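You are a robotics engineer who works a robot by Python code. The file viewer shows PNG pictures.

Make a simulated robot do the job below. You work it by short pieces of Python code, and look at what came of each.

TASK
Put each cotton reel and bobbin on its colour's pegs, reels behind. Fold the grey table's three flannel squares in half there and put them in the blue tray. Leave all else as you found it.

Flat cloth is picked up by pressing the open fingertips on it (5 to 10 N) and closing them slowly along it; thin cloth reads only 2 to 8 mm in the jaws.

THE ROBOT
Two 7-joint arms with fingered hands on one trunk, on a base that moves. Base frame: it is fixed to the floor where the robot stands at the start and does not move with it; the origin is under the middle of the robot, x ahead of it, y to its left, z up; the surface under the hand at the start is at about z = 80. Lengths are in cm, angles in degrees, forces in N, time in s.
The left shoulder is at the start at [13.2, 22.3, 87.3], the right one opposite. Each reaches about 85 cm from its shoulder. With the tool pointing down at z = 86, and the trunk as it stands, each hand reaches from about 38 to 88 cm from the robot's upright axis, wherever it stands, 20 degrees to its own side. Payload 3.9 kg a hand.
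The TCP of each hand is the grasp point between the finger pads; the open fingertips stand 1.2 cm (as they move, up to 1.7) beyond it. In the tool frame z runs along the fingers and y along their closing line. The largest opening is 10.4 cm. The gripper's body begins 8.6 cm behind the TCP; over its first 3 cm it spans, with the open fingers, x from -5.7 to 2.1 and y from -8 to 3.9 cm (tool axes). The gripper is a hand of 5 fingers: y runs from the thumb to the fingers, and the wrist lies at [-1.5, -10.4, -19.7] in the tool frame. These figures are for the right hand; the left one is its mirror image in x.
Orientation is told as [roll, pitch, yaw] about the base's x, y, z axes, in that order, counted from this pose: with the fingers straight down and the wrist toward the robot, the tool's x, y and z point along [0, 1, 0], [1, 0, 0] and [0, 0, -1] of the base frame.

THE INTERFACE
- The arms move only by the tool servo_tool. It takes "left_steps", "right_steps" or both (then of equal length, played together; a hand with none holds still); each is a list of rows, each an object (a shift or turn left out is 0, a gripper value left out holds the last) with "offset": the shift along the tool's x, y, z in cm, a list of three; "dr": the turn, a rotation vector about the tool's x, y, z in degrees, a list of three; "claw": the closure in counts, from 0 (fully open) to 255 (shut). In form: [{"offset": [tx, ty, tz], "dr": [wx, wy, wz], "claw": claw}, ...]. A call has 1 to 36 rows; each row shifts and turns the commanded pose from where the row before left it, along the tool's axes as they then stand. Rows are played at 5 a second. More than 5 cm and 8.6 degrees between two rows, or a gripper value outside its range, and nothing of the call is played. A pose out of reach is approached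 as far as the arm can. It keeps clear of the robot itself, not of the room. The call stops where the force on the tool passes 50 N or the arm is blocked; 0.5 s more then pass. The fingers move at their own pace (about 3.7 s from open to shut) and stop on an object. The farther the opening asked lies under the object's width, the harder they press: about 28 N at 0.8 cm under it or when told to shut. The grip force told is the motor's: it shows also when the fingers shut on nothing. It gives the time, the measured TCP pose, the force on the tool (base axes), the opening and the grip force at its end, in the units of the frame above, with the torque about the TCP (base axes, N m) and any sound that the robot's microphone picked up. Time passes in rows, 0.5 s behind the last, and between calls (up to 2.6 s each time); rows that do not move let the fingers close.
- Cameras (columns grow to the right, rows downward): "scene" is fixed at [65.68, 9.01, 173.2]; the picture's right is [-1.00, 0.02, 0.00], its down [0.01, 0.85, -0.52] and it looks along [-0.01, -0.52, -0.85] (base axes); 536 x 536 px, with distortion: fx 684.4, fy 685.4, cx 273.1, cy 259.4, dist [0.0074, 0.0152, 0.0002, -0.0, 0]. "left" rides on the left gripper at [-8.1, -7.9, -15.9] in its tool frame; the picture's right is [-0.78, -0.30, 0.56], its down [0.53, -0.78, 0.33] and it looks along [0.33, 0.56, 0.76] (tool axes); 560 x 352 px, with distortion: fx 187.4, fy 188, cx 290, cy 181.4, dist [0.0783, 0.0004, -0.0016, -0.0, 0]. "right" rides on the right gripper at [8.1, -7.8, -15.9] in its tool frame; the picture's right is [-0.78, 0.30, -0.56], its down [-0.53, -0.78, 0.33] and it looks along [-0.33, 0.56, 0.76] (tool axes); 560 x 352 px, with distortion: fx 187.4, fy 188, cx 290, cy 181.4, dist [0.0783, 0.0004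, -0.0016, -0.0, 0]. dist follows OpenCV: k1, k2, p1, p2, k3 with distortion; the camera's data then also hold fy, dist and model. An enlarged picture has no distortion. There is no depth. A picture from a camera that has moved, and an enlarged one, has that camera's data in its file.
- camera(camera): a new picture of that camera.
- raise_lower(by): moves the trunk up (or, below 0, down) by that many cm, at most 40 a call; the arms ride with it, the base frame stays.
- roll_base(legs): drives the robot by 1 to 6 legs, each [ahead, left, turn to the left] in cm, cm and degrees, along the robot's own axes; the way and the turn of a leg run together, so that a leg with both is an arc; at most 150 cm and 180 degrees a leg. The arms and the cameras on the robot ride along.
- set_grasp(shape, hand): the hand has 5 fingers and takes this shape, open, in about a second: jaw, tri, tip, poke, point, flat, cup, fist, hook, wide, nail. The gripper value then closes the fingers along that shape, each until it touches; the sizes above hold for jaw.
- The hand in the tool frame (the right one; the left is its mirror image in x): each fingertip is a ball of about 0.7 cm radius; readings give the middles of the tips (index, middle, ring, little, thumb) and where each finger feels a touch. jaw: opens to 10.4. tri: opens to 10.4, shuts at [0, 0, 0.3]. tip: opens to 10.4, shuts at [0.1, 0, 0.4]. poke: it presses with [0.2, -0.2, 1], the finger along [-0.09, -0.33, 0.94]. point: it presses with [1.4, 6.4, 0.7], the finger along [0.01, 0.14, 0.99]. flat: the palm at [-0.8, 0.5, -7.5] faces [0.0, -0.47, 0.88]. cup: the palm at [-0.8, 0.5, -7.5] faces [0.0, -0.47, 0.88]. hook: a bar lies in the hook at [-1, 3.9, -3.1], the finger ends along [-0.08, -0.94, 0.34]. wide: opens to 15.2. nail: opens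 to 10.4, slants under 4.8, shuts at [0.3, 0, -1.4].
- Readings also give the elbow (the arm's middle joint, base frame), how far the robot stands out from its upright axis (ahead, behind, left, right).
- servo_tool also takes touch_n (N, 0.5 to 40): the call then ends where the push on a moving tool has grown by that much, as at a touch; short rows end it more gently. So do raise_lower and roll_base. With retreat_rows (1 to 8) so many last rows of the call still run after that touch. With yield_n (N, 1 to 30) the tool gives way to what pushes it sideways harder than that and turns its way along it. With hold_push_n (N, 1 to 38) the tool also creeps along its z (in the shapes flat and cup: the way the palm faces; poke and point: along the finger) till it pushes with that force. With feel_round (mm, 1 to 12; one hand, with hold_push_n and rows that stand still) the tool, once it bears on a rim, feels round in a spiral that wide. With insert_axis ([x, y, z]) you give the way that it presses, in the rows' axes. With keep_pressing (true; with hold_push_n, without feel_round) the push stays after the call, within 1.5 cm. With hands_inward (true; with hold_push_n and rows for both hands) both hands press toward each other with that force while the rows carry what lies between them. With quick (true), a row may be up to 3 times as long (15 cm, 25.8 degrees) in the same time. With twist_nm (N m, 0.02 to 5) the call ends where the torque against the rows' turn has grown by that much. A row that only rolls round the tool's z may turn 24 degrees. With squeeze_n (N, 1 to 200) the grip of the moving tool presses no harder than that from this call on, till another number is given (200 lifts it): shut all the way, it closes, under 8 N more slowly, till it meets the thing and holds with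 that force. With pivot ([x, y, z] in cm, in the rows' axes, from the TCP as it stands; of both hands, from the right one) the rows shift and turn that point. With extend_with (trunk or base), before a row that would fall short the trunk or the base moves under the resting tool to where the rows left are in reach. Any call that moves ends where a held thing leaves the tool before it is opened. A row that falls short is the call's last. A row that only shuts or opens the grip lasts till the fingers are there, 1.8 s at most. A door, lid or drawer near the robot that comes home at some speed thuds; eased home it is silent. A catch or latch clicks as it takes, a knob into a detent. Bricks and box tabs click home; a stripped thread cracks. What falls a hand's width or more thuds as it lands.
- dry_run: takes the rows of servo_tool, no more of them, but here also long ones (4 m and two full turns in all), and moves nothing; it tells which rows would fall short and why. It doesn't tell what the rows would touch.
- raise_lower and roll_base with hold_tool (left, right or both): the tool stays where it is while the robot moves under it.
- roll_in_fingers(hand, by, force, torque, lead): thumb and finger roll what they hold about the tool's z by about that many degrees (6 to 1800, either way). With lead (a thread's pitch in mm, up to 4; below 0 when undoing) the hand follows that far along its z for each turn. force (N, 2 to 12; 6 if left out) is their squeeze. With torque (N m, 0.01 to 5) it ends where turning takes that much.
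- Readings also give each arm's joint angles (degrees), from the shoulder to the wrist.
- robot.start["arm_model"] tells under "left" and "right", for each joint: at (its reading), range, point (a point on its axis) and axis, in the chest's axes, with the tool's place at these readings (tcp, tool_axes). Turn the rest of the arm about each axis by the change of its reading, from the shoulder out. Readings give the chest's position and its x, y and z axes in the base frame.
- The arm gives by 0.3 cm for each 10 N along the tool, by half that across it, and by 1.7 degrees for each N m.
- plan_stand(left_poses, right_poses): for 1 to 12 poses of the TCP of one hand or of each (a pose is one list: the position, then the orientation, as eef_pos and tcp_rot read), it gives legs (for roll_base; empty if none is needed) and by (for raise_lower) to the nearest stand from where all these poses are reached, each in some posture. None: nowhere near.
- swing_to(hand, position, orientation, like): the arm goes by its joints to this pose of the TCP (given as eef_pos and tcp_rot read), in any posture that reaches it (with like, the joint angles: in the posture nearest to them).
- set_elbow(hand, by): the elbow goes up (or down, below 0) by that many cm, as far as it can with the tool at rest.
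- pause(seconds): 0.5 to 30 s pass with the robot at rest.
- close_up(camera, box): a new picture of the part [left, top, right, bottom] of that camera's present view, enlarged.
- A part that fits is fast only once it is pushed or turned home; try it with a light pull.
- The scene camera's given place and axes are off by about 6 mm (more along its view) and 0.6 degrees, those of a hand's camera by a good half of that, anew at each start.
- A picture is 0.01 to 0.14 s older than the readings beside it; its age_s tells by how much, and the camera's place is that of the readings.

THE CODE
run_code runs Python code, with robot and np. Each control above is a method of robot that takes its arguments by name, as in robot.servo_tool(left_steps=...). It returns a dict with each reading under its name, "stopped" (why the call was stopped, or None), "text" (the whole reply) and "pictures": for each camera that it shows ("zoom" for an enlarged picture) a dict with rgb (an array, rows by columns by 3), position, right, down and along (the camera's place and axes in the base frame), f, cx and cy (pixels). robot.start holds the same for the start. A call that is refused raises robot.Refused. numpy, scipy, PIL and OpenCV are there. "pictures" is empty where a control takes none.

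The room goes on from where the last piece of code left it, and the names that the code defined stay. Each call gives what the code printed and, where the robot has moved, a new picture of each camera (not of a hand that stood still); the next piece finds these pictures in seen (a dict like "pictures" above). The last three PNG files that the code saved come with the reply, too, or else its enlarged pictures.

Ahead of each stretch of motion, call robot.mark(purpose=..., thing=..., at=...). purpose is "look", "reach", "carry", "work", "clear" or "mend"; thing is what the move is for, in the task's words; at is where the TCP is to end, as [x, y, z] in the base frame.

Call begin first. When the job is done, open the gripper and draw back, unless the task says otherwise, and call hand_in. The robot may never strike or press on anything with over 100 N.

Request:
begin()

```text
The code runs in /workdir/runs/start0.
clock: 0.0
left_eef_pos: [49.47, 3.64, 95.05]
left_tcp_rot: [0.1, 0.2, 0.1]
left_ft_force: [0.0, 0.0, 0.0]
left_torque: [0.0, 0.0, 0.0]
left_finger_gap: 10.36
left_gripper_force: 0.0
left_shape: jaw
left_fingertips: [[-0.61, 5.73, 0.34], [1.04, 5.88, 0.4], [2.79, 6.06, 0.02], [4.31, 5.75, -1.9], [-0.04, -5.93, 0.24]]
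left_joint angles: [155.1, 25.0, -80.6, 105.6, 94.9, -99.5, 81.2]
left_elbow: [36.6, 34.4, 106.9]
right_eef_pos: [41.38, -28.79, 94.93]
right_tcp_rot: [0.0, 0.1, 0.1]
right_ft_force: [0.0, 0.0, 0.0]
right_torque: [0.0, 0.0, 0.0]
right_finger_gap: 10.36
right_gripper_force: 0.1
right_shape: jaw
right_fingertips: [[0.58, 5.74, 0.26], [-1.1, 5.91, 0.39], [-2.81, 5.89, 0.0], [-4.27, 5.65, -1.87], [0.0, -5.91, 0.19]]
right_joint angles: [45.2, 124.2, 25.5, 123.3, 119.9, -76.2, 42.5]
right_elbow: [8.6, -48.9, 106.0]
trunk travel left (down, up): [-3.3, 35.8]
robot x, y, heading: [-0.04, -0.14, 0.1]
stands out: [57.0, 46.0, 41.0, 57.0]
chest position: [9.83, -0.1, 88.99]
chest axes: [[0.8995, 0.0005, -0.4369], [0.0, 1.0, 0.0011], [0.4369, -0.001, 0.8995]]
at 0 s; pictures: scene, right, left
```

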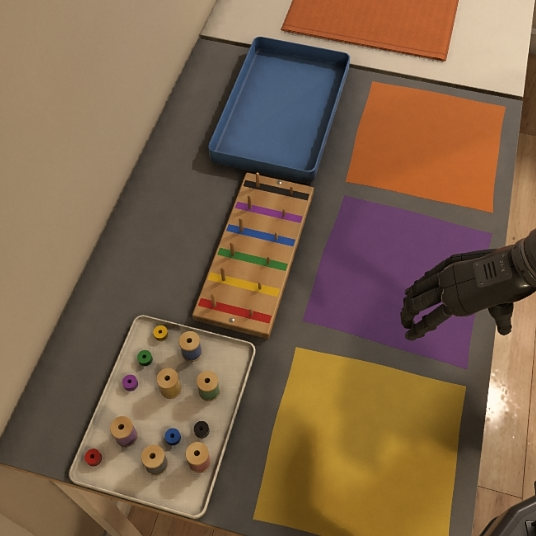

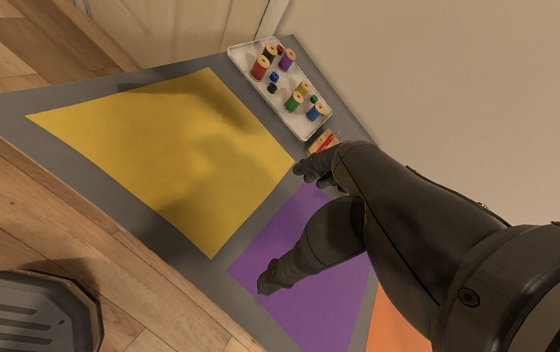

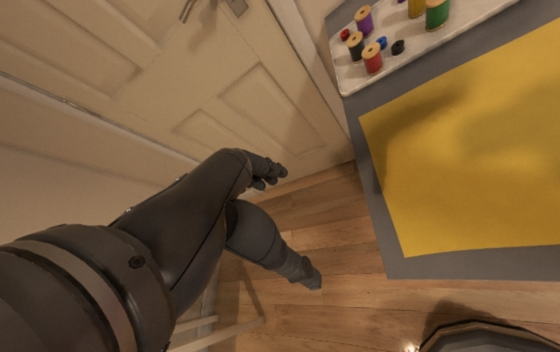

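```python
import numpy as np, cv2, json
from PIL import Image
print(robot.start.keys())
print(robot.start['arm_model'])
for k,v in robot.start['pictures'].items():
    print(k,{a:b for a,b in v.items() if a!='rgb'})
Z={}
for nm,box in dict(tray=[60,310,270,520],rack=[170,160,350,340],blue=[200,25,360,185]).items():
    r=robot.close_up(camera='scene',box=box)
    p=r['pictures']['zoom']; Z[nm]=p
    print(nm,p['rgb'].shape,{a:b for a,b in p.items() if a!='rgb'})
print(r['text'])
```

```text
dict_keys(['stopped', 'text', 'clock', 'left_eef_pos', 'left_tcp_rot', 'left_ft_force', 'left_torque', 'left_finger_gap', 'left_gripper_force', 'left_shape', 'left_fingertips', 'left_joint angles', 'left_elbow', 'right_eef_pos', 'right_tcp_rot', 'right_ft_force', 'right_torque', 'right_finger_gap', 'right_gripper_force', 'right_shape', 'right_fingertips', 'right_joint angles', 'right_elbow', 'trunk travel left (down, up)', 'robot x, y, heading', 'stands out', 'chest position', 'chest axes', 'pictures', 'arm_model'])
{'left': {'at': [155.07, 25.01, -80.61, 105.56, 94.86, -99.47, 81.19], 'range': [[-66.0, 170.0], [-23.0, 147.0], [-147.0, 147.0], [2.0, 144.0], [-164.0, 164.0], [-115.0, 115.0], [-172.0, 172.0]], 'point': [[3.77, 15.45, -0.03], [3.77, 22.4, -0.03], [7.5, 26.56, 8.05], [16.27, 34.48, 27.8], [16.28, 25.39, 31.67], [14.7, 5.35, 36.0], [19.59, 5.35, 33.5]], 'axis': [[-0.0005, -1.0, 0.001], [-0.9079, 0.0009, 0.4191], [-0.3801, -0.4234, -0.8224], [0.9246, -0.1487, -0.3507], [0.0767, 0.9745, -0.2108], [-0.4502, -0.1548, -0.8794], [-0.8901, -0.0002, 0.4557]], 'slides': [False, False, False, False, False, False, False], 'tcp': [32.71, 3.85, 22.82], 'tool_axes': [[-0.001, 1.0, -0.0014], [0.8996, 0.0015, 0.4366], [0.4366, -0.0008, -0.8996]]}, 'right': {'at': [45.17, 124.18, 25.53, 123.29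, 119.89, -76.17, 42.47], 'range': [[-66.0, 170.0], [-23.0, 147.0], [-147.0, 147.0], [2.0, 144.0], [-164.0, 164.0], [-115.0, 115.0], [-172.0, 172.0]], 'point': [[3.75, -15.26, 0.0], [3.75, -22.21, 0.01], [-0.18, -30.33, 3.9], [-8.59, -48.8, 14.77], [-3.63, -43.56, 21.52], [7.43, -30.06, 32.38], [12.33, -30.06, 29.89]], 'axis': [[-0.0005, -1.0, 0.001], [-0.7032, -0.0004, -0.711], [-0.3999, -0.8266, 0.3959], [-0.8336, 0.5076, 0.218], [0.5381, 0.6567, 0.5284], [0.3069, -0.7365, 0.6028], [0.8909, -0.0005, -0.4543]], 'slides': [False, False, False, False, False, False, False], 'tcp': [25.46, -28.58, 19.23], 'tool_axes': [[-0.0003, 1.0, -0.0017], [0.8989, 0.001, 0.4381], [0.4381, -0.0014, -0.8989]]}}
scene {'position': array([ 65.68,   9.01, 173.2 ]), 'right': array([-0.9998,  0.0174,  0.    ]), 'down': array([ 0.0149,  0.8532, -0.5214]), 'along': array([-0.0091, -0.5214, -0.8533]), 'f': 684.4, 'cx': 273.1, 'cy': 259.4, 'fy': 685.4, 'dist': array([ 0.0074,  0.0152,  0.0002, -0.    ,  0.    ]), 'model': 'radial', 'age_s': 0.085}
right {'position': array([ 33.49, -20.68, 110.8 ]), 'right': array([ 0.2987, -0.7763,  0.5552]), 'down': array([-0.7766, -0.5358, -0.3313]), 'along': array([ 0.5547, -0.3322, -0.7629]), 'f': 187.4, 'cx': 290.0, 'cy': 181.4, 'fy': 188.0, 'dist': array([ 0.0783,  0.0004, -0.0016, -0.    ,  0.    ]), 'model': 'radial', 'age_s': 0.04}
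left {'position': array([ 41.77,  -4.57, 110.9 ]), 'right': array([-0.2966, -0.7759, -0.5569]), 'down': array([-0.7795,  0.5335, -0.3282]), 'along': array([ 0.5517,  0.3368, -0.763 ]), 'f': 187.4, 'cx': 290.0, 'cy': 181.4, 'fy': 188.0, 'dist': array([ 0.0783,  0.0004, -0.0016, -0.    ,  0.    ]), 'model': 'radial', 'age_s': 0.013}
tray (536, 536, 3) {'position': array([ 65.68,   9.01, 173.2 ]), 'right': array([-0.9998,  0.0174,  0.    ]), 'down': array([ 0.0149,  0.8532, -0.5214]), 'along': array([-0.0091, -0.5214, -0.8533]), 'f': 1748.5, 'cx': 543.9, 'cy': -128.4, 'age_s': 0.085}
rack (536, 536, 3) {'position': array([ 65.68,   9.01, 173.2 ]), 'right': array([-0.9998,  0.0174,  0.    ]), 'down': array([ 0.0149,  0.8532, -0.5214]), 'along': array([-0.0091, -0.5214, -0.8533]), 'f': 2038.8, 'cx': 306.9, 'cy': 295.8, 'age_s': 0.085}
blue (536, 536, 3) {'position': array([ 65.68,   9.01, 173.2 ]), 'right': array([-0.9998,  0.0174,  0.    ]), 'down': array([ 0.0149,  0.8532, -0.5214]), 'along': array([-0.0091, -0.5214, -0.8533]), 'f': 2292.6, 'cx': 244.8, 'cy': 783.9, 'age_s': 0.085}
3.35 times; it has an f, cx and cy of its own
at 0 s; pictures: 002_zoom.png, 003_zoom.png, 004_zoom.png
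```

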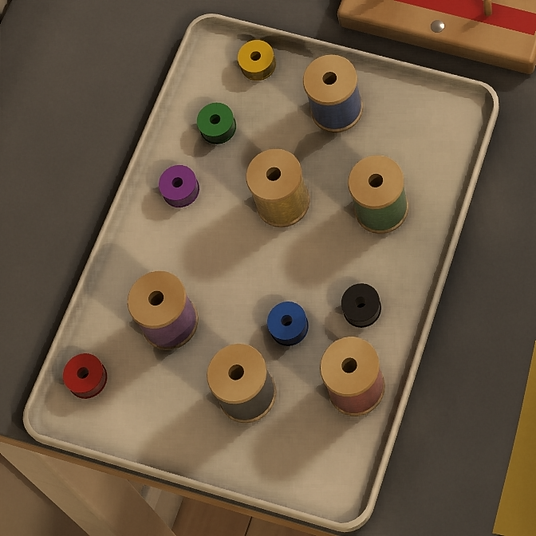

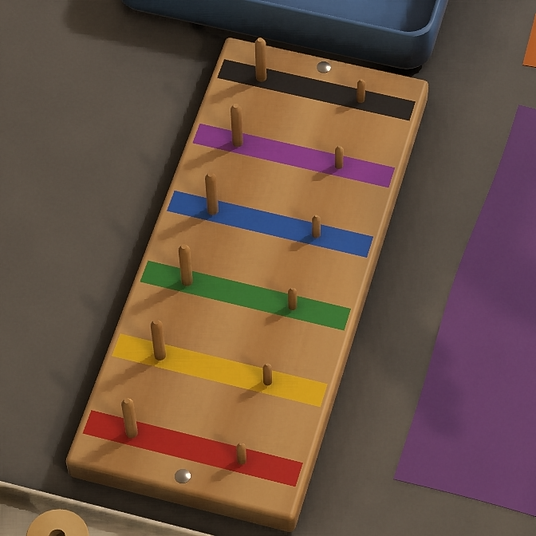

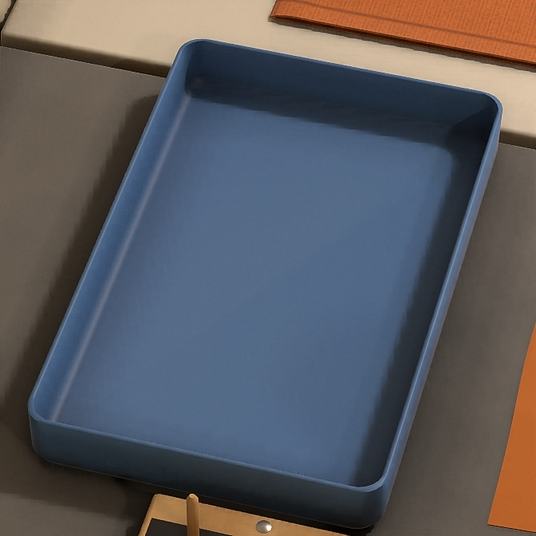

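```python
def ray(p,u,v):
    if 'dist' in p and p.get('dist') is not None:
        K=np.array([[p['f'],0,p['cx']],[0,p.get('fy',p['f']),p['cy']],[0,0,1]])
        xy=cv2.undistortPointsIter(np.array([[[u,v]]],float),K,np.array(p['dist'],float),None,None,(cv2.TERM_CRITERIA_COUNT|cv2.TERM_CRITERIA_EPS,100,1e-9))[0,0]
    else:
        xy=np.array([(u-p['cx'])/p['f'],(v-p['cy'])/p['f']])
    d=xy[0]*np.array(p['right'])+xy[1]*np.array(p['down'])+np.array(p['along'])
    return np.array(p['position'],float),d/np.linalg.norm(d)
def onz(p,u,v,z):
    o,d=ray(p,u,v); return o+d*(z-o[2])/d[2]
def proj(p,X):
    X=np.array(X,float)-p['position']
    c=np.array([X@p['right'],X@p['down'],X@p['along']])
    x,y=c[0]/c[2],c[1]/c[2]
    if 'dist' in p:
        k1,k2,p1,p2,k3=p['dist']; r2=x*x+y*y; s=1+k1*r2+k2*r2*r2+k3*r2**3
        x,y=x*s+2*p1*x*y+p2*(r2+2*x*x), y*s+p1*(r2+2*y*y)+2*p2*x*y
    return np.array([p['cx']+p['f']*x,p['cy']+p.get('fy',p['f'])*y])
def tri(obs):
    A=np.zeros((3,3));b=np.zeros(3);R=[]
    for p,u,v in obs:
        o,d=ray(p,u,v);M=np.eye(3)-np.outer(d,d);A+=M;b+=M@o;R.append((o,M))
    X=np.linalg.solve(A,b)
    return X,[round(float(np.linalg.norm(M@(X-o))),2) for o,M in R]
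np.set_printoptions(precision=2,suppress=True,linewidth=160)
S0=robot.start['pictures']
Z['r1']=robot.close_up(camera='right',box=[220,25,360,165])['pictures']['zoom']
Z['l1']=robot.close_up(camera='left',box=[320,0,460,110])['pictures']['zoom']
s=S0['scene']
for nm,pts in dict(y=[(296,348),(465,386),(253,519)],p=[(345,196),(492,234),(467,367),(304,320)],o=[(373,82),(506,107),(492,211),(346,181)],tab=[(200,37),(523,98),(0,445),(478,480)]).items():
    print(nm,[onz(s,u,v,80) for u,v in pts])
```

```text
y [array([ 61.57, -32.55,  80.  ]), array([ 37.57, -26.24,  80.  ]), array([67.97, -8.67, 80.  ])]
p [array([ 52.31, -60.27,  80.  ]), array([ 28.9 , -52.17,  80.  ]), array([ 36.8 , -29.13,  80.  ]), array([ 60.2 , -37.12,  80.  ])]
o [array([ 45.08, -86.93,  80.  ]), array([ 21.18, -80.07,  80.  ]), array([ 28.05, -56.74,  80.  ]), array([ 51.91, -63.46,  80.  ])]
tab [array([ 78.31, -99.94,  80.  ]), array([ 17.6 , -82.27,  80.  ]), array([102.51, -18.92,  80.  ]), array([ 38.01, -13.1 ,  80.  ])]
at 0 s; pictures: 005_zoom.png, 006_zoom.png
```

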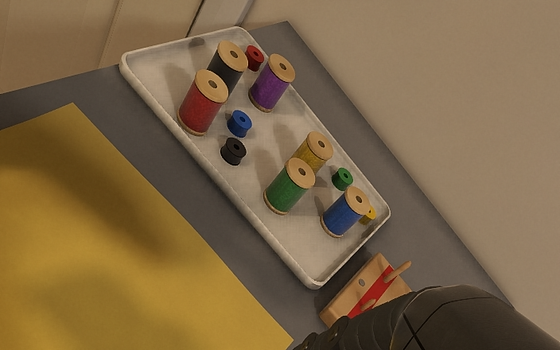

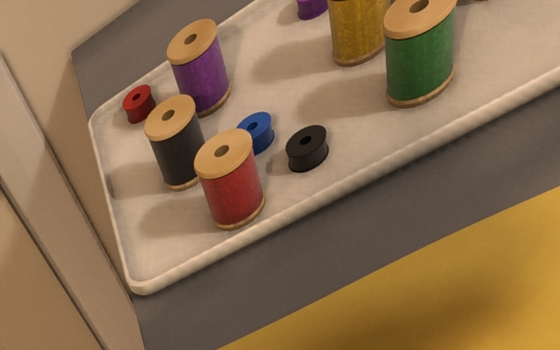

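```python
sc=dict(yb=(255,56),gb=(215,119),pb=(177,182),rb=(83,373),bb=(286,320),kb=(360,303),bR=(329,78),yR=(273,174),gR=(375,180),pR=(156,298),kR=(236,372),rR=(349,365))
rz=dict(rR=(211,84),kR=(233,54),pR=(283,66),yR=(321,144),gR=(302,172),bR=(358,198),rb=(255,53),bb=(242,119),kb=(237,147),gb=(344,176),yb=(370,211))
lz=dict(rR=(222,149),kR=(168,113),pR=(190,38),gR=(419,5),rb=(136,96),bb=(252,126),kb=(305,140))
for k in sc:
    obs=[(Z['tray'],*sc[k])]
    if k in rz: obs.append((Z['r1'],*rz[k]))
    if k in lz: obs.append((Z['l1'],*lz[k]))
    if len(obs)>1: print(k,*tri(obs), tri(obs[1:]) if len(obs)>2 else '')
print('yellow corners')
print(tri([(s,253,519),(S0['right'],208,68),(S0['left'],359,117)]))
print(tri([(S0['right'],25,115),(S0['left'],404,257)]))
print(tri([(s,296,348),(S0['right'],295,161)]))
print(tri([(s,465,386),(S0['right'],211,260)]))
print(tri([(s,467,367),(S0['right'],226,271)]))
Z['a']=robot.close_up(camera='scene',box=[190,250,280,340])['pictures']['zoom']
Z['b']=robot.close_up(camera='scene',box=[130,315,230,415])['pictures']['zoom']
Z['c']=robot.close_up(camera='left',box=[330,0,424,90])['pictures']['zoom']
```

```text
yb [ 81.63 -35.29  81.45] [0.38, 0.38] 
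gb [ 83.66 -31.24  81.27] [0.17, 0.17] 
rb [ 89.41 -16.92  81.03] [0.09, 0.25, 0.29] (array([ 88.53, -16.87,  81.53]), [0.23, 0.23])
bb [ 78.94 -19.59  80.99] [0.09, 0.26, 0.26] (array([ 78.6 , -19.58,  81.23]), [0.24, 0.24])
kb [ 75.05 -20.54  80.99] [0.17, 0.32, 0.23] (array([ 75.03, -20.62,  81.03]), [0.26, 0.26])
bR [ 76.89 -32.2   84.54] [0.22, 0.22] 
yR [ 79.68 -26.64  84.4 ] [0.19, 0.19] 
gR [ 74.17 -26.28  84.07] [0.15, 0.36, 0.28] (array([ 74.19, -26.36,  84.08]), [0.31, 0.31])
pR [ 85.3  -19.91  84.14] [0.1, 0.31, 0.31] (array([ 84.81, -19.88,  84.41]), [0.3, 0.3])
kR [ 80.84 -15.96  84.13] [0.09, 0.19, 0.24] (array([ 80.15, -15.94,  84.55]), [0.17, 0.17])
rR [ 75.11 -16.22  84.11] [0.09, 0.16, 0.22] (array([ 74.5 , -16.18,  84.52]), [0.13, 0.13])
yellow corners
(array([67.94, -8.9 , 79.27]), [0.1, 0.12, 0.2])
(array([43.49, -2.16, 79.43]), [0.24, 0.24])
(array([ 61.56, -33.12,  79.71]), [0.4, 0.4])
(array([ 36.83, -27.4 ,  77.36]), [0.17, 0.17])
(array([ 36.22, -30.12,  78.02]), [0.17, 0.17])
at 0 s; pictures: 007_zoom.png, 008_zoom.png, 009_zoom.png
```

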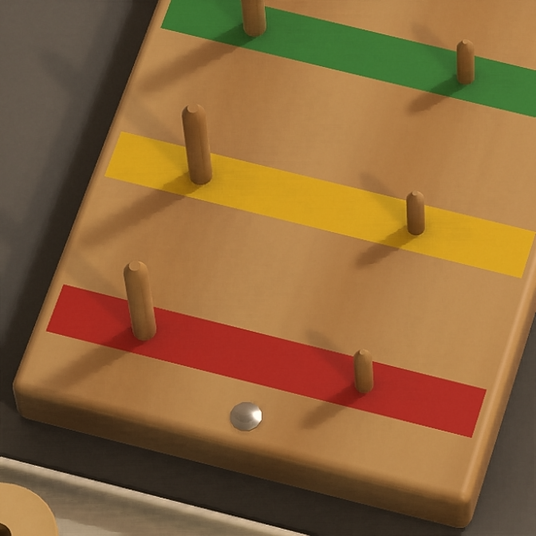

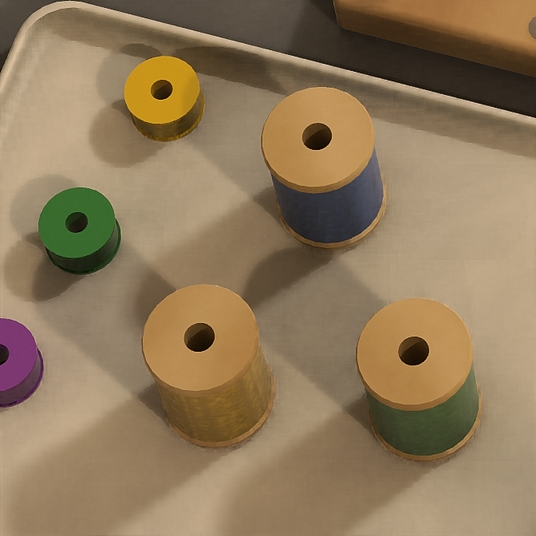

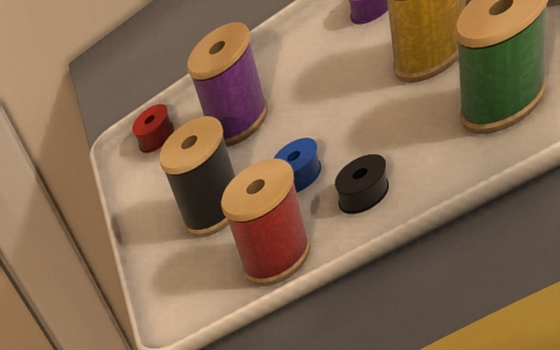

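```python
from scipy.spatial.transform import Rotation as Rot
R0=np.array([[0,1,0],[1,0,0],[0,0,-1.]]).T
def Rof(rpy): return Rot.from_euler('xyz',rpy,degrees=True).as_matrix()@R0
def rpyof(R): return Rot.from_matrix(R@R0.T).as_euler('xyz',degrees=True)
TH=np.radians(-16.3)
U=np.array([np.cos(TH),np.sin(TH),0]);V=np.array([-np.sin(TH),np.cos(TH),0]);EZ=np.array([0,0,1.])
def uv(X): return np.array([X@U,X@V,X[2]])
def xy(u,v,z): return u*U+v*V+z*EZ
Z['hand']=robot.close_up(camera='scene',box=[386,210,536,360])['pictures']['zoom']
Z['rb']=robot.close_up(camera='right',box=[0,150,320,352])['pictures']['zoom']
Z['lb']=robot.close_up(camera='left',box=[180,130,560,352])['pictures']['zoom']
pegs=dict(r=((130,434),(241,462)),y=((159,357),(267,383)),g=((186,283),(293,308)),b=((212,212),(317,236)),p=((238,144),(339,168)),k=((262,80),(361,101)))
for k,(a,b) in pegs.items(): print(k,uv(onz(Z['rack'],*a,81.3)),uv(onz(Z['rack'],*b,81.3)))
for q in [(185,37),(505,97),(386,495),(24,420)]: print('tray',uv(onz(Z['blue'],*q,83.5)))
for k in sc: print(k,uv(onz(Z['tray'],*sc[k],84.2 if k[1]=='R' else 81.1)))
r=robot.plan_stand(right_poses=[[*xy(90.6,8.9,80.7),0,0,-16],[*xy(82,-42,86),0,0,-16],[*xy(90.6,8.9,90),0,0,-16]])
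print(r)
```

```text
r [ 81.82 -16.8   81.3 ] [ 75.94 -16.76  81.3 ]
y [ 81.75 -21.48  81.3 ] [ 75.92 -21.47  81.3 ]
g [ 81.72 -26.17  81.3 ] [ 75.84 -26.17  81.3 ]
b [ 81.7  -30.87  81.3 ] [ 75.8  -30.87  81.3 ]
p [ 81.61 -35.58  81.3 ] [ 75.8  -35.49  81.3 ]
k [ 81.55 -40.2   81.3 ] [ 75.78 -40.25  81.3 ]
tray [ 91.5  -73.23  83.5 ]
tray [ 72.81 -73.23  83.5 ]
tray [ 72.65 -43.87  83.5 ]
tray [ 91.5  -43.72  83.5 ]
yb [ 88.22 -10.7   81.1 ]
gb [89.04 -6.39 81.1 ]
pb [89.72 -2.28 81.1 ]
rb [90.57  8.95 81.1 ]
bb [81.24  3.47 81.1 ]
kb [77.72  1.55 81.1 ]
bR [82.84 -9.24 84.2 ]
yR [83.91 -3.08 84.2 ]
gR [78.5  -4.21 84.2 ]
pR [87.44  4.96 84.2 ]
kR [82.08  7.47 84.2 ]
rR [76.66  5.61 84.2 ]
{'stopped': None, 'text': 'legs: [[15.0, -7.5, 0.0], [0.0, 0.0, 15.0]]\nby: 0.0', 'legs': [[15.0, -7.5, 0.0], [0.0, 0.0, 15.0]], 'by': 0.0, 'pictures': {}}
at 0 s; pictures: scene, 010_zoom.png, 011_zoom.png, 012_zoom.png
```

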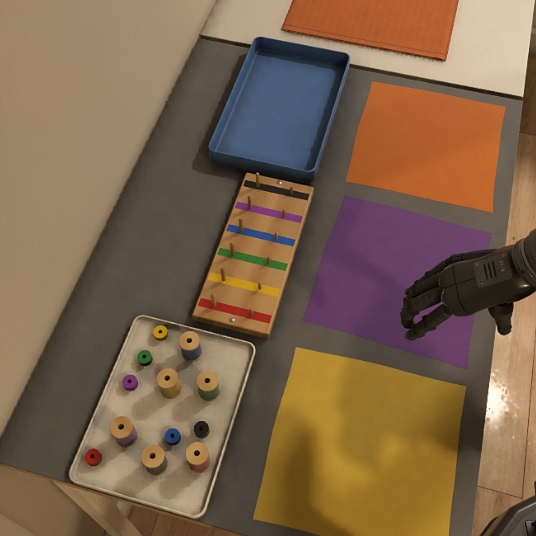

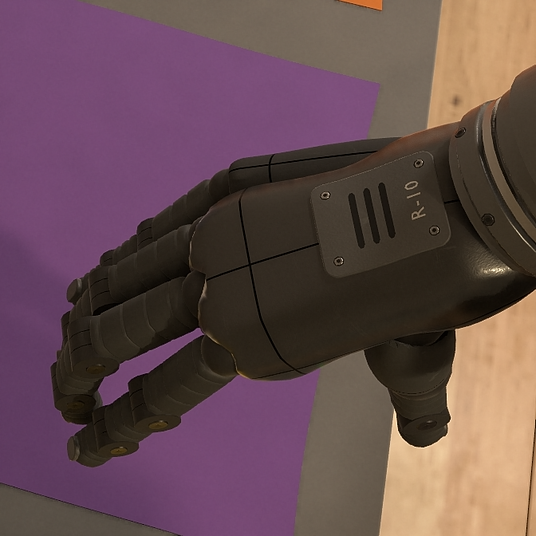

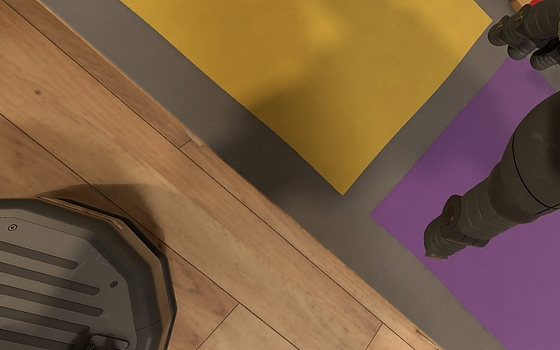

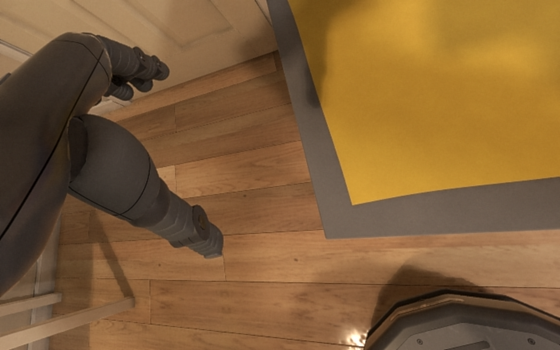

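```python
for z in (0,15,25,35):
    print(z,[onz(Z['lb'],*q,z)[:2] for q in [(367,335),(395,305),(443,290),(497,298),(559,315)]],[onz(Z['rb'],*q,z)[:2] for q in [(0,198),(60,198),(135,217),(167,262),(175,305),(160,350)]])
AM=robot.start['arm_model']
def fk(side,q,full=False):
    m=AM[side];R=np.eye(3);t=np.zeros(3);pts=[];axs=[]
    for i in range(7):
        p=np.array(m['point'][i]);a=np.array(m['axis'][i]);a=a/np.linalg.norm(a)
        pts.append(R@p+t);axs.append(R@a)
        Ri=Rot.from_rotvec(a*np.radians(q[i]-m['at'][i])).as_matrix()
        t=R@(p-Ri@p)+t;R=R@Ri
    P=R@np.array(m['tcp'])+t;RR=R@np.array(m['tool_axes']).T
    return (P,RR,np.array(pts),np.array(axs)) if full else (P,RR)
def chest(r): return np.array(r['chest position']),np.array(r['chest axes']).T
def ik(side,P,R,C,q0,it=150):
    c,Rc=C;Pc=Rc.T@(P-c);Rt=Rc.T@R;q=np.array(q0,float);rg=np.array(AM[side]['range'])
    for _ in range(it):
        p,r,pts,axs=fk(side,q,True)
        e=np.r_[Pc-p,20*Rot.from_matrix(Rt@r.T).as_rotvec()]
        if np.linalg.norm(e)<0.03: break
        J=np.r_[np.cross(axs,p-pts).T,20*axs.T]
        for _2 in range(3):
            dq=np.degrees(J.T@np.linalg.solve(J@J.T+1.0*np.eye(6),e))
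            bad=((q<=rg[:,0]+2.01)&(dq<0))|((q>=rg[:,1]-2.01)&(dq>0))
            if not bad.any(): break
            J[:,bad]=0
        dq*=min(1,10/np.abs(dq).max())
        q=np.clip(q+dq,rg[:,0]+2,rg[:,1]-2)
    return q,np.linalg.norm(e),c+Rc@pts[3]
C0=chest(robot.start)
print(C0[0]+C0[1]@fk('right',AM['right']['at'])[0])
def chest_at(u,v,h,C=C0):
    Rz=Rot.from_euler('z',h,degrees=True).as_matrix()
    return xy(u,v,0)+Rz@C[0],Rz@C[1]
tests=[('rb',90.6,9,80.6,0),('rb',90.6,9,80.6,-16),('yb',88.2,-10.7,80.6,-16),('kR',81.6,-40.2,88,-16),('kb',75.8,-40.2,82,8),('kb',75.8,-40.2,82,-40)]
for st in [(8,0,-16),(10,0,0),(10,5,-16),(12,0,-5),(12,-5,0)]:
    print(st)
    for n,u,v,z,yaw in tests:
        q,e,el=ik('right',xy(u,v,z),Rof([0,0,yaw]),chest_at(*st),AM['right']['at'])
        print('  ',n,yaw,q.round(0),round(e,2),uv(el))
```

```text
0 [array([19.74, 17.71]), array([23.95,  7.63]), array([24.18, -4.13]), array([ 20.26, -12.81]), array([ 15.19, -20.47])] [array([20.99, 15.13]), array([23.88,  7.81]), array([24.89, -5.16]), array([ 19.25, -15.84]), array([ 12.84, -22.24]), array([  5.59, -24.75])]
15 [array([22.72, 14.7 ]), array([26.36,  5.98]), array([26.56, -4.19]), array([ 23.17, -11.7 ]), array([ 18.78, -18.32])] [array([22.68, 10.29]), array([25.19,  3.96]), array([26.05, -7.26]), array([ 21.18, -16.49]), array([ 15.63, -22.03]), array([  9.37, -24.19])]
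25 [array([24.7 , 12.69]), array([27.96,  4.88]), array([28.15, -4.23]), array([ 25.11, -10.95]), array([ 21.18, -16.89])] [array([23.81,  7.05]), array([26.05,  1.38]), array([26.83, -8.66]), array([ 22.47, -16.93]), array([ 17.5 , -21.89]), array([ 11.89, -23.83])]
35 [array([26.69, 10.68]), array([29.57,  3.78]), array([29.73, -4.27]), array([ 27.05, -10.21]), array([ 23.58, -15.45])] [array([24.94,  3.82]), array([26.92, -1.19]), array([ 27.6 , -10.06]), array([ 23.75, -17.37]), array([ 19.36, -21.75]), array([ 14.41, -23.46])]
[ 41.13 -28.69  95.13]
(8, 0, -16)
   rb 0 [-62. 145.  98.  83.  60. -50.  53.] 21.43 [ 49.05 -39.24  91.71]
   rb -16 [-51. 145.  83.  82.  64. -54.  76.] 24.3 [ 49.19 -39.24  90.7 ]
   yb -16 [-58. 145.  99.  77.  64. -65.  50.] 7.8 [ 48.75 -39.24  93.29]
   kR -16 [-19. 140.  39.  57. 125. -57.   4.] 0.0 [ 41.03 -42.03 104.57]
   kb 8 [-17. 127.  39.  72. 131. -54. -22.] 0.0 [ 36.65 -47.68 101.3 ]
   kb -40 [ -7. 138.  23.  86. 103. -50.  52.] 0.0 [ 36.47 -43.37 107.36]
(10, 0, 0)
   rb 0 [-51. 145.  88.  74.  72. -62.  48.] 6.29 [ 60.36 -26.4   91.07]
   rb -16 [-52. 145.  89.  78.  65. -69.  66.] 7.28 [ 60.39 -26.39  90.79]
   yb -16 [-18. 145.  34.  80. 103. -49.  51.] 0.0 [ 53.3  -29.19 106.08]
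   kR -16 [ 14. 115.  18.  74. 107. -65.  10.] 0.0 [ 41.74 -44.63 101.06]
   kb 8 [ 66.  90. -13.  84.  96. -81. -13.] 0.0 [ 39.95 -48.61  88.13]
   kb -40 [ 39. 105.  -1.  99.  78. -76.  50.] 0.0 [ 37.92 -48.11  95.8 ]
(10, 5, -16)
   rb 0 [-59. 145.  97.  80.  65. -55.  50.] 18.15 [ 50.84 -34.24  92.87]
   rb -16 [-50. 145.  81.  86.  67. -51.  71.] 17.08 [ 51.1  -34.24  91.36]
   yb -16 [-48. 145.  83.  74.  77. -64.  47.] 4.57 [ 50.88 -34.24  92.69]
   kR -16 [-18. 135.  37.  56. 126. -58.  -2.] 0.02 [ 41.2  -39.26 103.85]
   kb 8 [-14. 122.  36.  70. 132. -57. -29.] 0.03 [ 36.65 -44.22 100.43]
   kb -40 [ -3. 131.  21.  85. 101. -51.  45.] 0.0 [ 35.87 -41.3  105.8 ]
(12, 0, -5)
   rb 0 [-54. 145.  93.  79.  69. -63.  52.] 10.19 [ 59.14 -30.83  94.74]
   rb -16 [-54. 145.  93.  81.  63. -71.  70.] 12.03 [ 59.12 -30.83  94.82]
   yb -16 [-26. 145.  51.  81.  93. -57.  55.] 0.0 [ 54.99 -32.01 103.35]
   kR -16 [  8. 120.  22.  77. 110. -61.  12.] 0.01 [ 41.49 -45.52 102.86]
   kb 8 [ 24. 103.  13.  88. 111. -66. -13.] 0.0 [ 37.64 -50.09  95.03]
   kb -40 [ 25. 114.   6. 101.  86. -66.  54.] 0.0 [ 37.28 -48.03 101.03]
(12, -5, 0)
   rb 0 [-54. 145.  92.  79.  68. -63.  55.] 8.88 [ 61.59 -31.62  94.95]
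   rb -16 [-54. 145.  92.  81.  63. -72.  72.] 10.83 [ 61.57 -31.62  95.01]
   yb -16 [-23. 145.  46.  83.  93. -57.  60.] 0.01 [ 56.62 -33.53 104.66]
   kR -16 [ 19. 116.  16.  86. 103. -65.  21.] 0.0 [ 42.57 -49.81 101.73]
   kb 8 [ 64.  96. -17.  96.  99. -74.  -3.] 0.01 [ 39.89 -54.1   90.68]
   kb -40 [ 37. 111.  -1. 108.  82. -73.  60.] 0.0 [ 39.22 -52.05  99.47]
at 0 s; pictures: none, as the robot has not moved
```

```python
L=S0['left'];Rr=S0['right']
print('door foot',[uv(onz(L,*q,0)) for q in [(240,197),(300,178),(355,160)]])
print('frame foot',[uv(onz(L,*q,0)) for q in [(265,320),(215,318),(218,270)]])
print('table corners',[uv(onz(L,*q,79.5)) for q in [(387,279),(559,274),(325,17)]])
for q in [(0,351),(50,351),(100,351),(200,351)]:
    print(q,[onz(Rr,*q,z) for z in (90,78,60)])
for q in [(559,351),(500,351),(450,351)]:
    print(q,[onz(L,*q,z) for z in (90,78,60)])
for z in (100,130,150,165):
  for x in (75,85):
    r=robot.dry_run(right_steps=[dict(offset=[0,x-41.4,-(z-95)])])
    print(x,z,r['text'])
```

```text
door foot [array([106.73, 131.98,   0.  ]), array([104.47,  67.76,   0.  ]), array([103.4,  26.8,   0. ])]
frame foot [array([ 18.05, 102.43,   0.  ]), array([ 18.1, 149.6,   0. ]), array([ 48.79, 152.44,   0.  ])]
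table corners [array([40.12, 12.86, 79.5 ]), array([40.6 , -1.21, 79.5 ]), array([103.27,  12.13,  79.5 ])]
(0, 351) [array([ 28.33, -17.41,  90.  ]), array([ 25.35, -15.52,  78.  ]), array([ 20.89, -12.69,  60.  ])]
(50, 351) [array([ 28.52, -19.26,  90.  ]), array([ 25.66, -18.44,  78.  ]), array([ 21.36, -17.21,  60.  ])]
(100, 351) [array([ 28.79, -21.5 ,  90.  ]), array([ 26.08, -21.98,  78.  ]), array([ 22.01, -22.69,  60.  ])]
(200, 351) [array([ 29.7, -27.7,  90. ]), array([ 27.51, -31.75,  78.  ]), array([ 24.22, -37.83,  60.  ])]
(559, 351) [array([36.63, -7.08, 90.  ]), array([33.67, -8.52, 78.  ]), array([ 29.24, -10.67,  60.  ])]
(500, 351) [array([36.89, -4.66, 90.  ]), array([34.08, -4.71, 78.  ]), array([29.87, -4.78, 60.  ])]
(450, 351) [array([37.2 , -2.11, 90.  ]), array([34.58, -0.69, 78.  ]), array([30.64,  1.43, 60.  ])]
75 100 right hand would fall short: row 1 (row 1: joint 2 at its end (1 is at the shoulder); short by 3.3 cm and 0.0 degrees; another posture of the arm reaches the last pose; with extend_with the robot looks for a place from which the rows are in reach)
right fingertips at the last pose, as now bent (base frame): [[80.7, -28.1, 99.7], [80.8, -29.8, 99.6], [80.8, -31.5, 100.0], [80.6, -33.0, 101.9], [69.0, -28.7, 99.9]]
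85 100 right hand would fall short: row 1 (row 1: joint 2 at its end (1 is at the shoulder); short by 12.8 cm and 0.0 degrees; no clear posture reaches the last pose from here; it does with the base 20.0 cm ahead and 0.0 to the left; it does with the tool turned by [0.0, -30.0, 0.0] degrees about the base axes; with extend_with the robot looks for a place from which the rows are in reach)
right fingertips at the last pose, as now bent (base frame): [[90.7, -28.0, 99.7], [90.8, -29.7, 99.6], [90.8, -31.4, 100.0], [90.6, -32.9, 101.9], [79.0, -28.7, 99.8]]
75 130 right hand would fall short: row 1 (row 1: joint 2 at its end (1 is at the shoulder); short by 23.5 cm and 0.0 degrees; no clear posture reaches the last pose from here; it does with the base 20.0 cm ahead and 0.0 to the left and the trunk moved by 30.0; with extend_with the robot looks for a place from which the rows are in reach)
right fingertips at the last pose, as now bent (base frame): [[80.7, -28.1, 129.7], [80.8, -29.8, 129.6], [80.8, -31.5, 130.0], [80.6, -33.0, 131.9], [69.0, -28.7, 129.9]]
85 130 right hand would fall short: row 1 (row 1: joint 2 at its end (1 is at the shoulder); short by 30.2 cm and 0.0 degrees; no clear posture reaches the last pose from here; it does with the base 30.0 cm ahead and 0.0 to the left and the trunk moved by 30.0; with extend_with the robot looks for a place from which the rows are in reach)
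right fingertips at the last pose, as now bent (base frame): [[90.7, -28.0, 129.7], [90.8, -29.7, 129.6], [90.8, -31.4, 130.0], [90.6, -32.9, 131.9], [79.0, -28.7, 129.8]]
75 150 right hand would fall short: row 1 (row 1: joint 2 at its end (1 is at the shoulder); short by 39.5 cm and 0.0 degrees; no clear posture reaches the last pose from here; it does with the base 30.0 cm ahead and 0.0 to the left and the trunk moved by 30.0; with extend_with the robot looks for a place from which the rows are in reach)
right fingertips at the last pose, as now bent (base frame): [[80.7, -28.0, 149.7], [80.8, -29.7, 149.6], [80.8, -31.4, 150.0], [80.6, -32.9, 151.9], [69.0, -28.7, 149.9]]
85 150 right hand would fall short: row 1 (row 1: joint 2 at its end (1 is at the shoulder); short by 45.2 cm and 0.0 degrees; no clear posture reaches the last pose from here; it does with the base 45.0 cm ahead and 0.0 to the left and the trunk moved by 30.0; with extend_with the robot looks for a place from which the rows are in reach)
right fingertips at the last pose, as now bent (base frame): [[90.7, -28.0, 149.7], [90.8, -29.7, 149.6], [90.8, -31.4, 150.0], [90.6, -32.9, 151.9], [79.0, -28.6, 149.8]]
75 165 right hand would fall short: row 1 (row 1: joint 2 at its end (1 is at the shoulder); short by 52.8 cm and 0.0 degrees; no clear posture reaches the last pose from here; with extend_with the robot looks for a place from which the rows are in reach)
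right fingertips at the last pose, as now bent (base frame): [[80.7, -28.0, 164.7], [80.8, -29.7, 164.6], [80.8, -31.4, 165.0], [80.6, -32.9, 166.9], [69.0, -28.7, 164.9]]
85 165 right hand would fall short: row 1 (row 1: joint 2 at its end (1 is at the shoulder); short by 57.6 cm and 0.0 degrees; no clear posture reaches the last pose from here; with extend_with the robot looks for a place from which the rows are in reach)
right fingertips at the last pose, as now bent (base frame): [[90.7, -28.0, 164.7], [90.8, -29.7, 164.6], [90.8, -31.4, 165.0], [90.6, -32.9, 166.9], [79.0, -28.6, 164.8]]
at 0 s; pictures: scene
```

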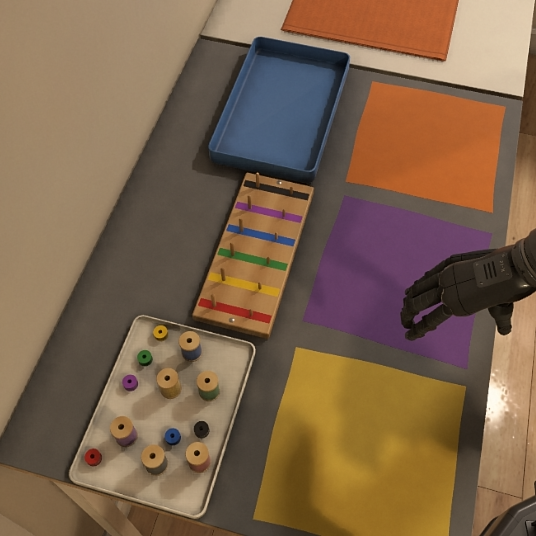

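```python
def show(r,hands=('right',)):
    print('stopped:',r['stopped'],'| t',r.get('clock'))
    for h in hands:
        P=np.array(r[h+'_eef_pos']);print(h,'xyz',P,'uv',uv(P),'rot',r[h+'_tcp_rot'],'F',r[h+'_ft_force'],'gap',r[h+'_finger_gap'],'grip',r[h+'_gripper_force'],'q',r[h+'_joint angles'],'el',uv(np.array(r[h+'_elbow'])))
robot.mark(purpose='reach',thing='cotton reels and bobbins',at=[41.4,-28.8,109])
r=robot.raise_lower(by=14)
print(r['text']);last=r
```

```text
clock: 2.3
left_eef_pos: [49.6, 3.6, 108.9]
left_tcp_rot: [0.3, 0.1, 0.1]
left_ft_force: [0.1, -0.3, 0.1]
left_torque: [0.03, 0.03, 0.01]
left_finger_gap: 10.36
left_gripper_force: 0.1
left_shape: jaw
left_fingertips: [[-0.61, 5.73, 0.34], [1.04, 5.88, 0.4], [2.79, 6.06, 0.02], [4.31, 5.75, -1.9], [-0.04, -5.93, 0.24]]
left_joint angles: [115.3, 19.5, -64.1, 98.3, 71.5, -110.3, 70.7]
left_elbow: [35.9, 31.6, 114.2]
right_eef_pos: [41.52, -28.83, 108.76]
right_tcp_rot: [0.2, 0.1, 0.1]
right_ft_force: [0.0, 0.0, -0.3]
right_torque: [0.01, -0.03, 0.0]
right_finger_gap: 10.36
right_gripper_force: 0.0
right_shape: jaw
right_fingertips: [[0.58, 5.74, 0.26], [-1.1, 5.91, 0.39], [-2.81, 5.89, 0.0], [-4.27, 5.65, -1.87], [0.0, -5.91, 0.19]]
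right_joint angles: [13.5, 127.7, 25.3, 119.2, 112.6, -64.1, 42.9]
right_elbow: [6.3, -47.7, 125.7]
trunk travel left (down, up): [-17.3, 21.8]
robot x, y, heading: [-0.03, -0.14, 0.1]
stands out: [57.0, 42.0, 38.0, 56.0]
chest position: [2.08, -0.14, 105.54]
chest axes: [[0.9854, 0.0003, -0.1702], [0.0, 1.0, 0.0013], [0.1702, -0.0013, 0.9854]]
at 2 s; pictures: scene, right, left
```

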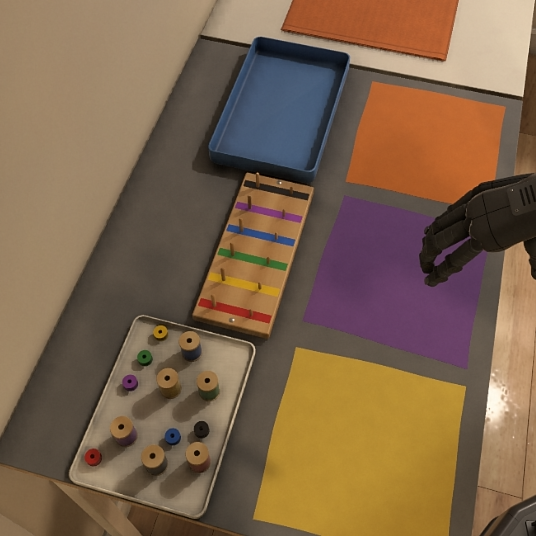

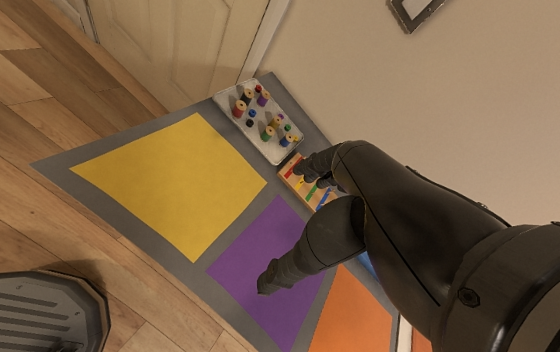

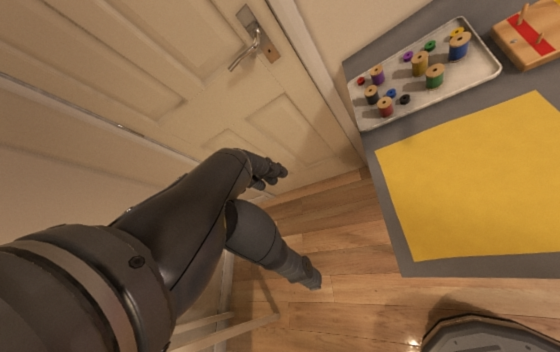

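```python
S1=dict(seen)
C1=chest(last)
Z['r2']=robot.close_up(camera='right',box=[205,70,345,215])['pictures']['zoom']
Z['l2']=robot.close_up(camera='left',box=[345,10,505,135])['pictures']['zoom']
Z['l2b']=robot.close_up(camera='left',box=[466,0,560,80])['pictures']['zoom']
def path_ik(side,C,q0,P0,R0_,targets,n=12):
    q=np.array(q0,float);out=[]
    for nm,P,R in targets:
        rv=Rot.from_matrix(R@R0_.T).as_rotvec()
        for t in np.linspace(0,1,n)[1:]:
            q,e,el=ik(side,P0+t*(P-P0),Rot.from_rotvec(t*rv).as_matrix()@R0_,C,q,it=30)
        P0,R0_=P,R;out.append((nm,q.round(0),round(e,2),uv(el)))
    return out
tests=[('rR',76.7,5.6,83,0),('rb',90.6,9,80.6,0),('rb',90.6,9,80.6,20),('yb',88.2,-10.7,80.6,-16),('kR',81.6,-40.2,88,-16),('kb',75.8,-40.2,82,8),('kb',75.8,-40.2,82,-40)]
for st in [(14,-2,10),(14,2,15),(14,4,5),(13,0,20)]:
    print(st);C=chest_at(*st,C=C1);q0=last['right_joint angles'];p,R=fk('right',q0)
    for o in path_ik('right',C,q0,C[0]+C[1]@p,C[1]@R,[(n,xy(u,v,z),Rof([0,0,yaw])) for n,u,v,z,yaw in tests]): print('  ',*o)
print(robot.plan_stand(right_poses=[[*xy(90.6,8.9,80.7),0,0,0],[*xy(82,-42,86),0,0,-16],[*xy(90.6,8.9,90),0,0,0]])['text'])
```

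```text
(14, -2, 10)
   rR [-51. 145.  45. 101.  67. -49.  87.] 0.0 [ 59.18 -24.28 117.04]
   rb [-64. 145.  52.  75.  74. -36.  65.] 4.58 [ 61.   -23.22 111.5 ]
   rb [-64. 145.  50.  71.  93. -27.  32.] 3.89 [ 61.01 -23.26 111.43]
   yb [-53. 132.  37.  84.  73. -43.  74.] 0.0 [ 58.38 -31.11 114.  ]
   kR [-12.  78.  40.  89.  68. -71.  18.] 0.0 [ 42.88 -48.74  99.35]
   kb [-16.  63.  49.  93.  76. -74. -15.] 0.02 [ 38.18 -48.41  92.33]
   kb [-16.  65.  41. 107.  44. -83.  47.] 0.0 [ 38.85 -48.38  92.79]
(14, 2, 15)
   rR [-36. 142.  22. 109.  65. -38.  95.] 0.0 [ 57.85 -20.21 122.03]
   rb [-60. 145.  40.  70.  87. -37.  58.] 0.0 [ 62.3  -15.54 113.04]
   rb [-64. 140.  48.  66. 103. -32.  20.] 0.0 [ 62.56 -18.04 110.9 ]
   yb [-42. 121.  25.  90.  70. -41.  72.] 0.0 [ 57.62 -30.1  114.25]
   kR [-10.  67.  55.  85.  59. -82.   3.] 0.0 [ 44.24 -41.79  93.8 ]
   kb [-14.  55.  63.  87.  70. -85. -27.] 0.02 [ 39.87 -41.16  88.82]
   kb [-13.  52.  56. 103.  38. -89.  29.] 0.0 [ 39.22 -40.34  87.17]
(14, 4, 5)
   rR [-48. 145.  40. 102.  68. -43.  83.] 0.0 [ 56.43 -22.49 118.28]
   rb [-64. 145.  52.  75.  75. -34.  60.] 4.38 [ 58.98 -21.23 111.5 ]
   rb [-64. 145.  50.  71.  98. -25.  23.] 3.88 [ 58.98 -21.27 111.43]
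   yb [-53. 134.  35.  81.  78. -37.  66.] 0.0 [ 55.98 -28.05 114.26]
   kR [-15.  89.  30.  78.  82. -59.  10.] 0.0 [ 41.13 -44.58 104.8 ]
   kb [-14.  73.  39.  82.  86. -67. -24.] 0.02 [ 37.07 -44.95  96.38]
   kb [-18.  73.  37.  98.  51. -73.  44.] 0.0 [ 36.75 -45.18  96.89]
(13, 0, 20)
   rR [-34. 138.  19. 110.  65. -40.  95.] 0.0 [ 58.42 -20.82 121.61]
   rb [-55. 145.  28.  70.  94. -31.  59.] 0.0 [ 62.11 -14.01 114.96]
   rb [-60. 137.  41.  67. 106. -30.  20.] 0.03 [ 62.79 -17.74 111.89]
   yb [-34. 121.  13.  91.  72. -38.  75.] 0.0 [ 58.1  -29.25 115.9 ]
   kR [ 43. 119. -62.  87. 112. -32.   8.] 0.0 [ 42.52 -42.52 117.6 ]
   kb [ 70. 119. -85.  89. 127. -36. -35.] 0.0 [ 38.45 -45.69 112.17]
   kb [-11. 139. -62. 105. 131.   9.  42.] 0.0 [ 51.78 -27.35 126.74]
legs: [[15.0, -7.5, 0.0], [0.0, 0.0, 15.0]]
by: -10.0
at 2 s; pictures: scene, 026_zoom.png, 027_zoom.png, 028_zoom.png
```

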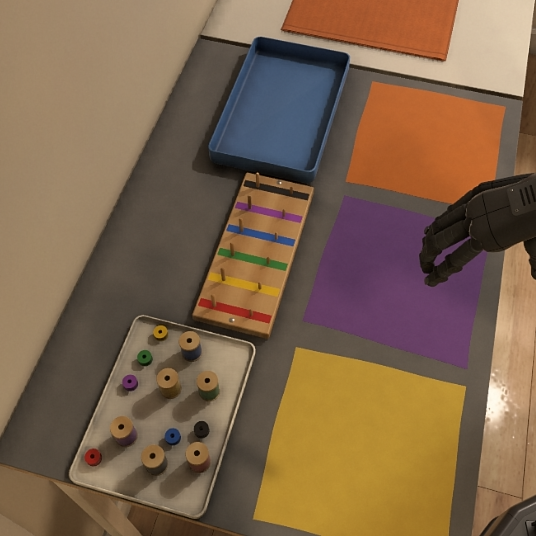

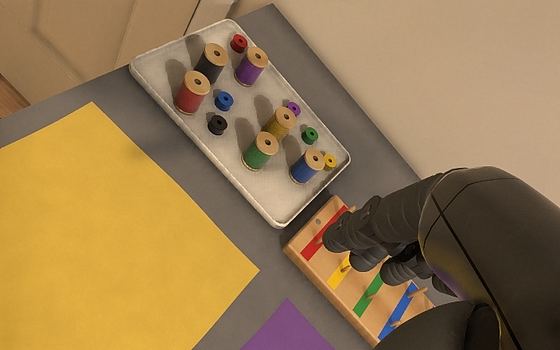

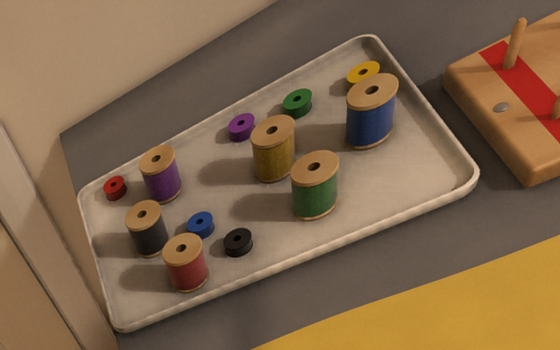

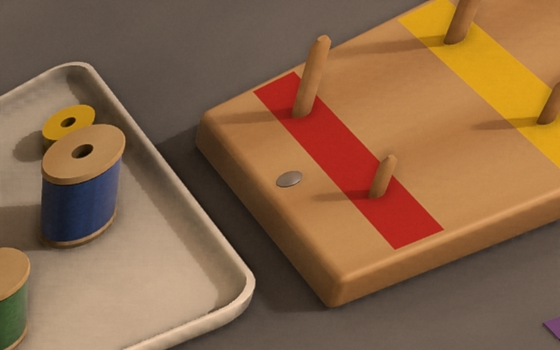

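```python
for st in [(14,-2,5),(14,-2,10),(14,2,0),(13,0,10),(14,4,-5)]:
    print(st);C=chest_at(*st,C=C1)
    q0,e,el=ik('right',xy(76.7,5.6,90),Rof([0,0,0]),C,[100,30,-64,90,70,-90,60]);p,R=fk('right',q0);print(q0.round(0),e)
    for o in path_ik('right',C,q0,C[0]+C[1]@p,C[1]@R,[(n,xy(u,v,z),Rof([0,0,yaw])) for n,u,v,z,yaw in tests]): print('  ',*o)
```

```text
(14, -2, 5)
[ 94.  36. -73.  95.  54. -86.  60.] 0.0007583597004862474
   rR [ 87.  37. -76.  96.  48. -79.  63.] 0.01 [ 59.07 -27.8   99.42]
   rb [ 90.  18. -76.  47.  54. -61.  38.] 0.0 [ 59.71 -16.94  99.9 ]
   rb [ 89.  19. -71.  43.  67. -56.   8.] 0.02 [ 59.74 -17.73  99.51]
   yb [ 84.  48. -73.  79.  50. -70.  55.] 0.02 [ 56.88 -34.2   99.2 ]
   kR [ 83.  88. -67.  87.  76. -61.  22.] 0.0 [ 42.17 -50.08 104.77]
   kb [ 77.  97. -76.  92. 100. -45. -12.] 0.0 [ 37.55 -51.94 106.21]
   kb [ 75.  94. -73. 105.  56. -64.  66.] 0.0 [ 39.08 -51.42 105.68]
(14, -2, 10)
[ 93.  44. -72. 100.  54. -87.  62.] 0.0023284081063314876
   rR [ 86.  44. -75. 101.  48. -80.  65.] 0.01 [ 60.28 -28.12  99.5 ]
   rb [ 88.  28. -75.  56.  52. -64.  42.] 0.0 [ 61.44 -18.51  99.52]
   rb [ 87.  29. -72.  53.  66. -57.  14.] 0.02 [ 61.4  -19.56  99.2 ]
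   yb [ 82.  57. -72.  84.  50. -70.  57.] 0.03 [ 57.59 -34.87  99.67]
   kR [ 81.  97. -69.  89.  79. -58.  22.] 0.0 [ 41.94 -49.64 106.26]
   kb [ 80. 106. -82.  93. 104. -43. -15.] 0.03 [ 37.58 -51.08 107.41]
   kb [ 75. 103. -76. 107.  58. -60.  67.] 0.0 [ 39.04 -50.63 107.66]
(14, 2, 0)
[ 94.  35. -73.  95.  55. -84.  56.] 0.0003836384320517529
   rR [ 87.  36. -76.  95.  49. -77.  59.] 0.01 [ 56.8  -27.05  99.22]
   rb [ 90.  15. -75.  45.  55. -60.  33.] 0.0 [ 58.15 -15.27  99.87]
   rb [ 89.  15. -70.  40.  69. -56.   2.] 0.02 [ 58.12 -15.61  99.56]
   yb [ 84.  45. -73.  75.  51. -67.  49.] 0.02 [ 54.81 -32.02  98.99]
   kR [ 84.  81. -66.  78.  77. -62.  14.] 0.0 [ 41.52 -46.63 103.74]
   kb [ 75.  90. -71.  83. 103. -49. -20.] 0.03 [ 36.86 -48.73 104.71]
   kb [ 75.  89. -70.  98.  58. -62.  58.] 0.0 [ 37.56 -48.47 104.38]
(13, 0, 10)
[ 92.  47. -71. 100.  55. -86.  59.] 0.007566126138034364
   rR [ 85.  47. -74. 101.  49. -79.  63.] 0.01 [ 58.79 -27.73  99.51]
   rb [ 88.  30. -74.  56.  53. -63.  40.] 0.0 [ 60.45 -17.62  99.47]
   rb [ 87.  31. -71.  52.  67. -57.  11.] 0.02 [ 60.38 -18.46  99.16]
   yb [ 82.  58. -72.  82.  51. -68.  53.] 0.02 [ 56.21 -33.57  99.71]
   kR [ 80.  96. -68.  84.  82. -57.  17.] 0.0 [ 41.44 -47.43 106.13]
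   kb [ 80. 104. -82.  88. 108. -44. -21.] 0.03 [ 37.24 -48.9  107.25]
   kb [ 73. 103. -75. 102.  60. -57.  63.] 0.0 [ 38.16 -48.56 107.91]
(14, 4, -5)
[ 94.  31. -73.  91.  56. -82.  53.] 0.00029222418134153115
   rR [ 87.  31. -76.  92.  50. -76.  56.] 0.01 [ 54.93 -26.29  99.15]
   rb [ 91.   8. -75.  37.  57. -57.  27.] 0.01 [ 56.3  -12.95 100.25]
   rb [ 90.   7. -68.  29.  71. -55.  -6.] 0.03 [ 56.25 -12.57 100.21]
   yb [ 85.  39. -73.  69.  52. -66.  44.] 0.02 [ 53.37 -30.2   98.84]
   kR [ 85.  72. -65.  72.  76. -63.  10.] 0.0 [ 41.38 -44.57 102.84]
   kb [ 74.  81. -65.  77. 100. -54. -23.] 0.03 [ 36.62 -47.02 102.72]
   kb [ 76.  81. -68.  92.  57. -64.  53.] 0.0 [ 36.89 -46.91 102.72]
at 2 s; pictures: none, as the robot has not moved
```

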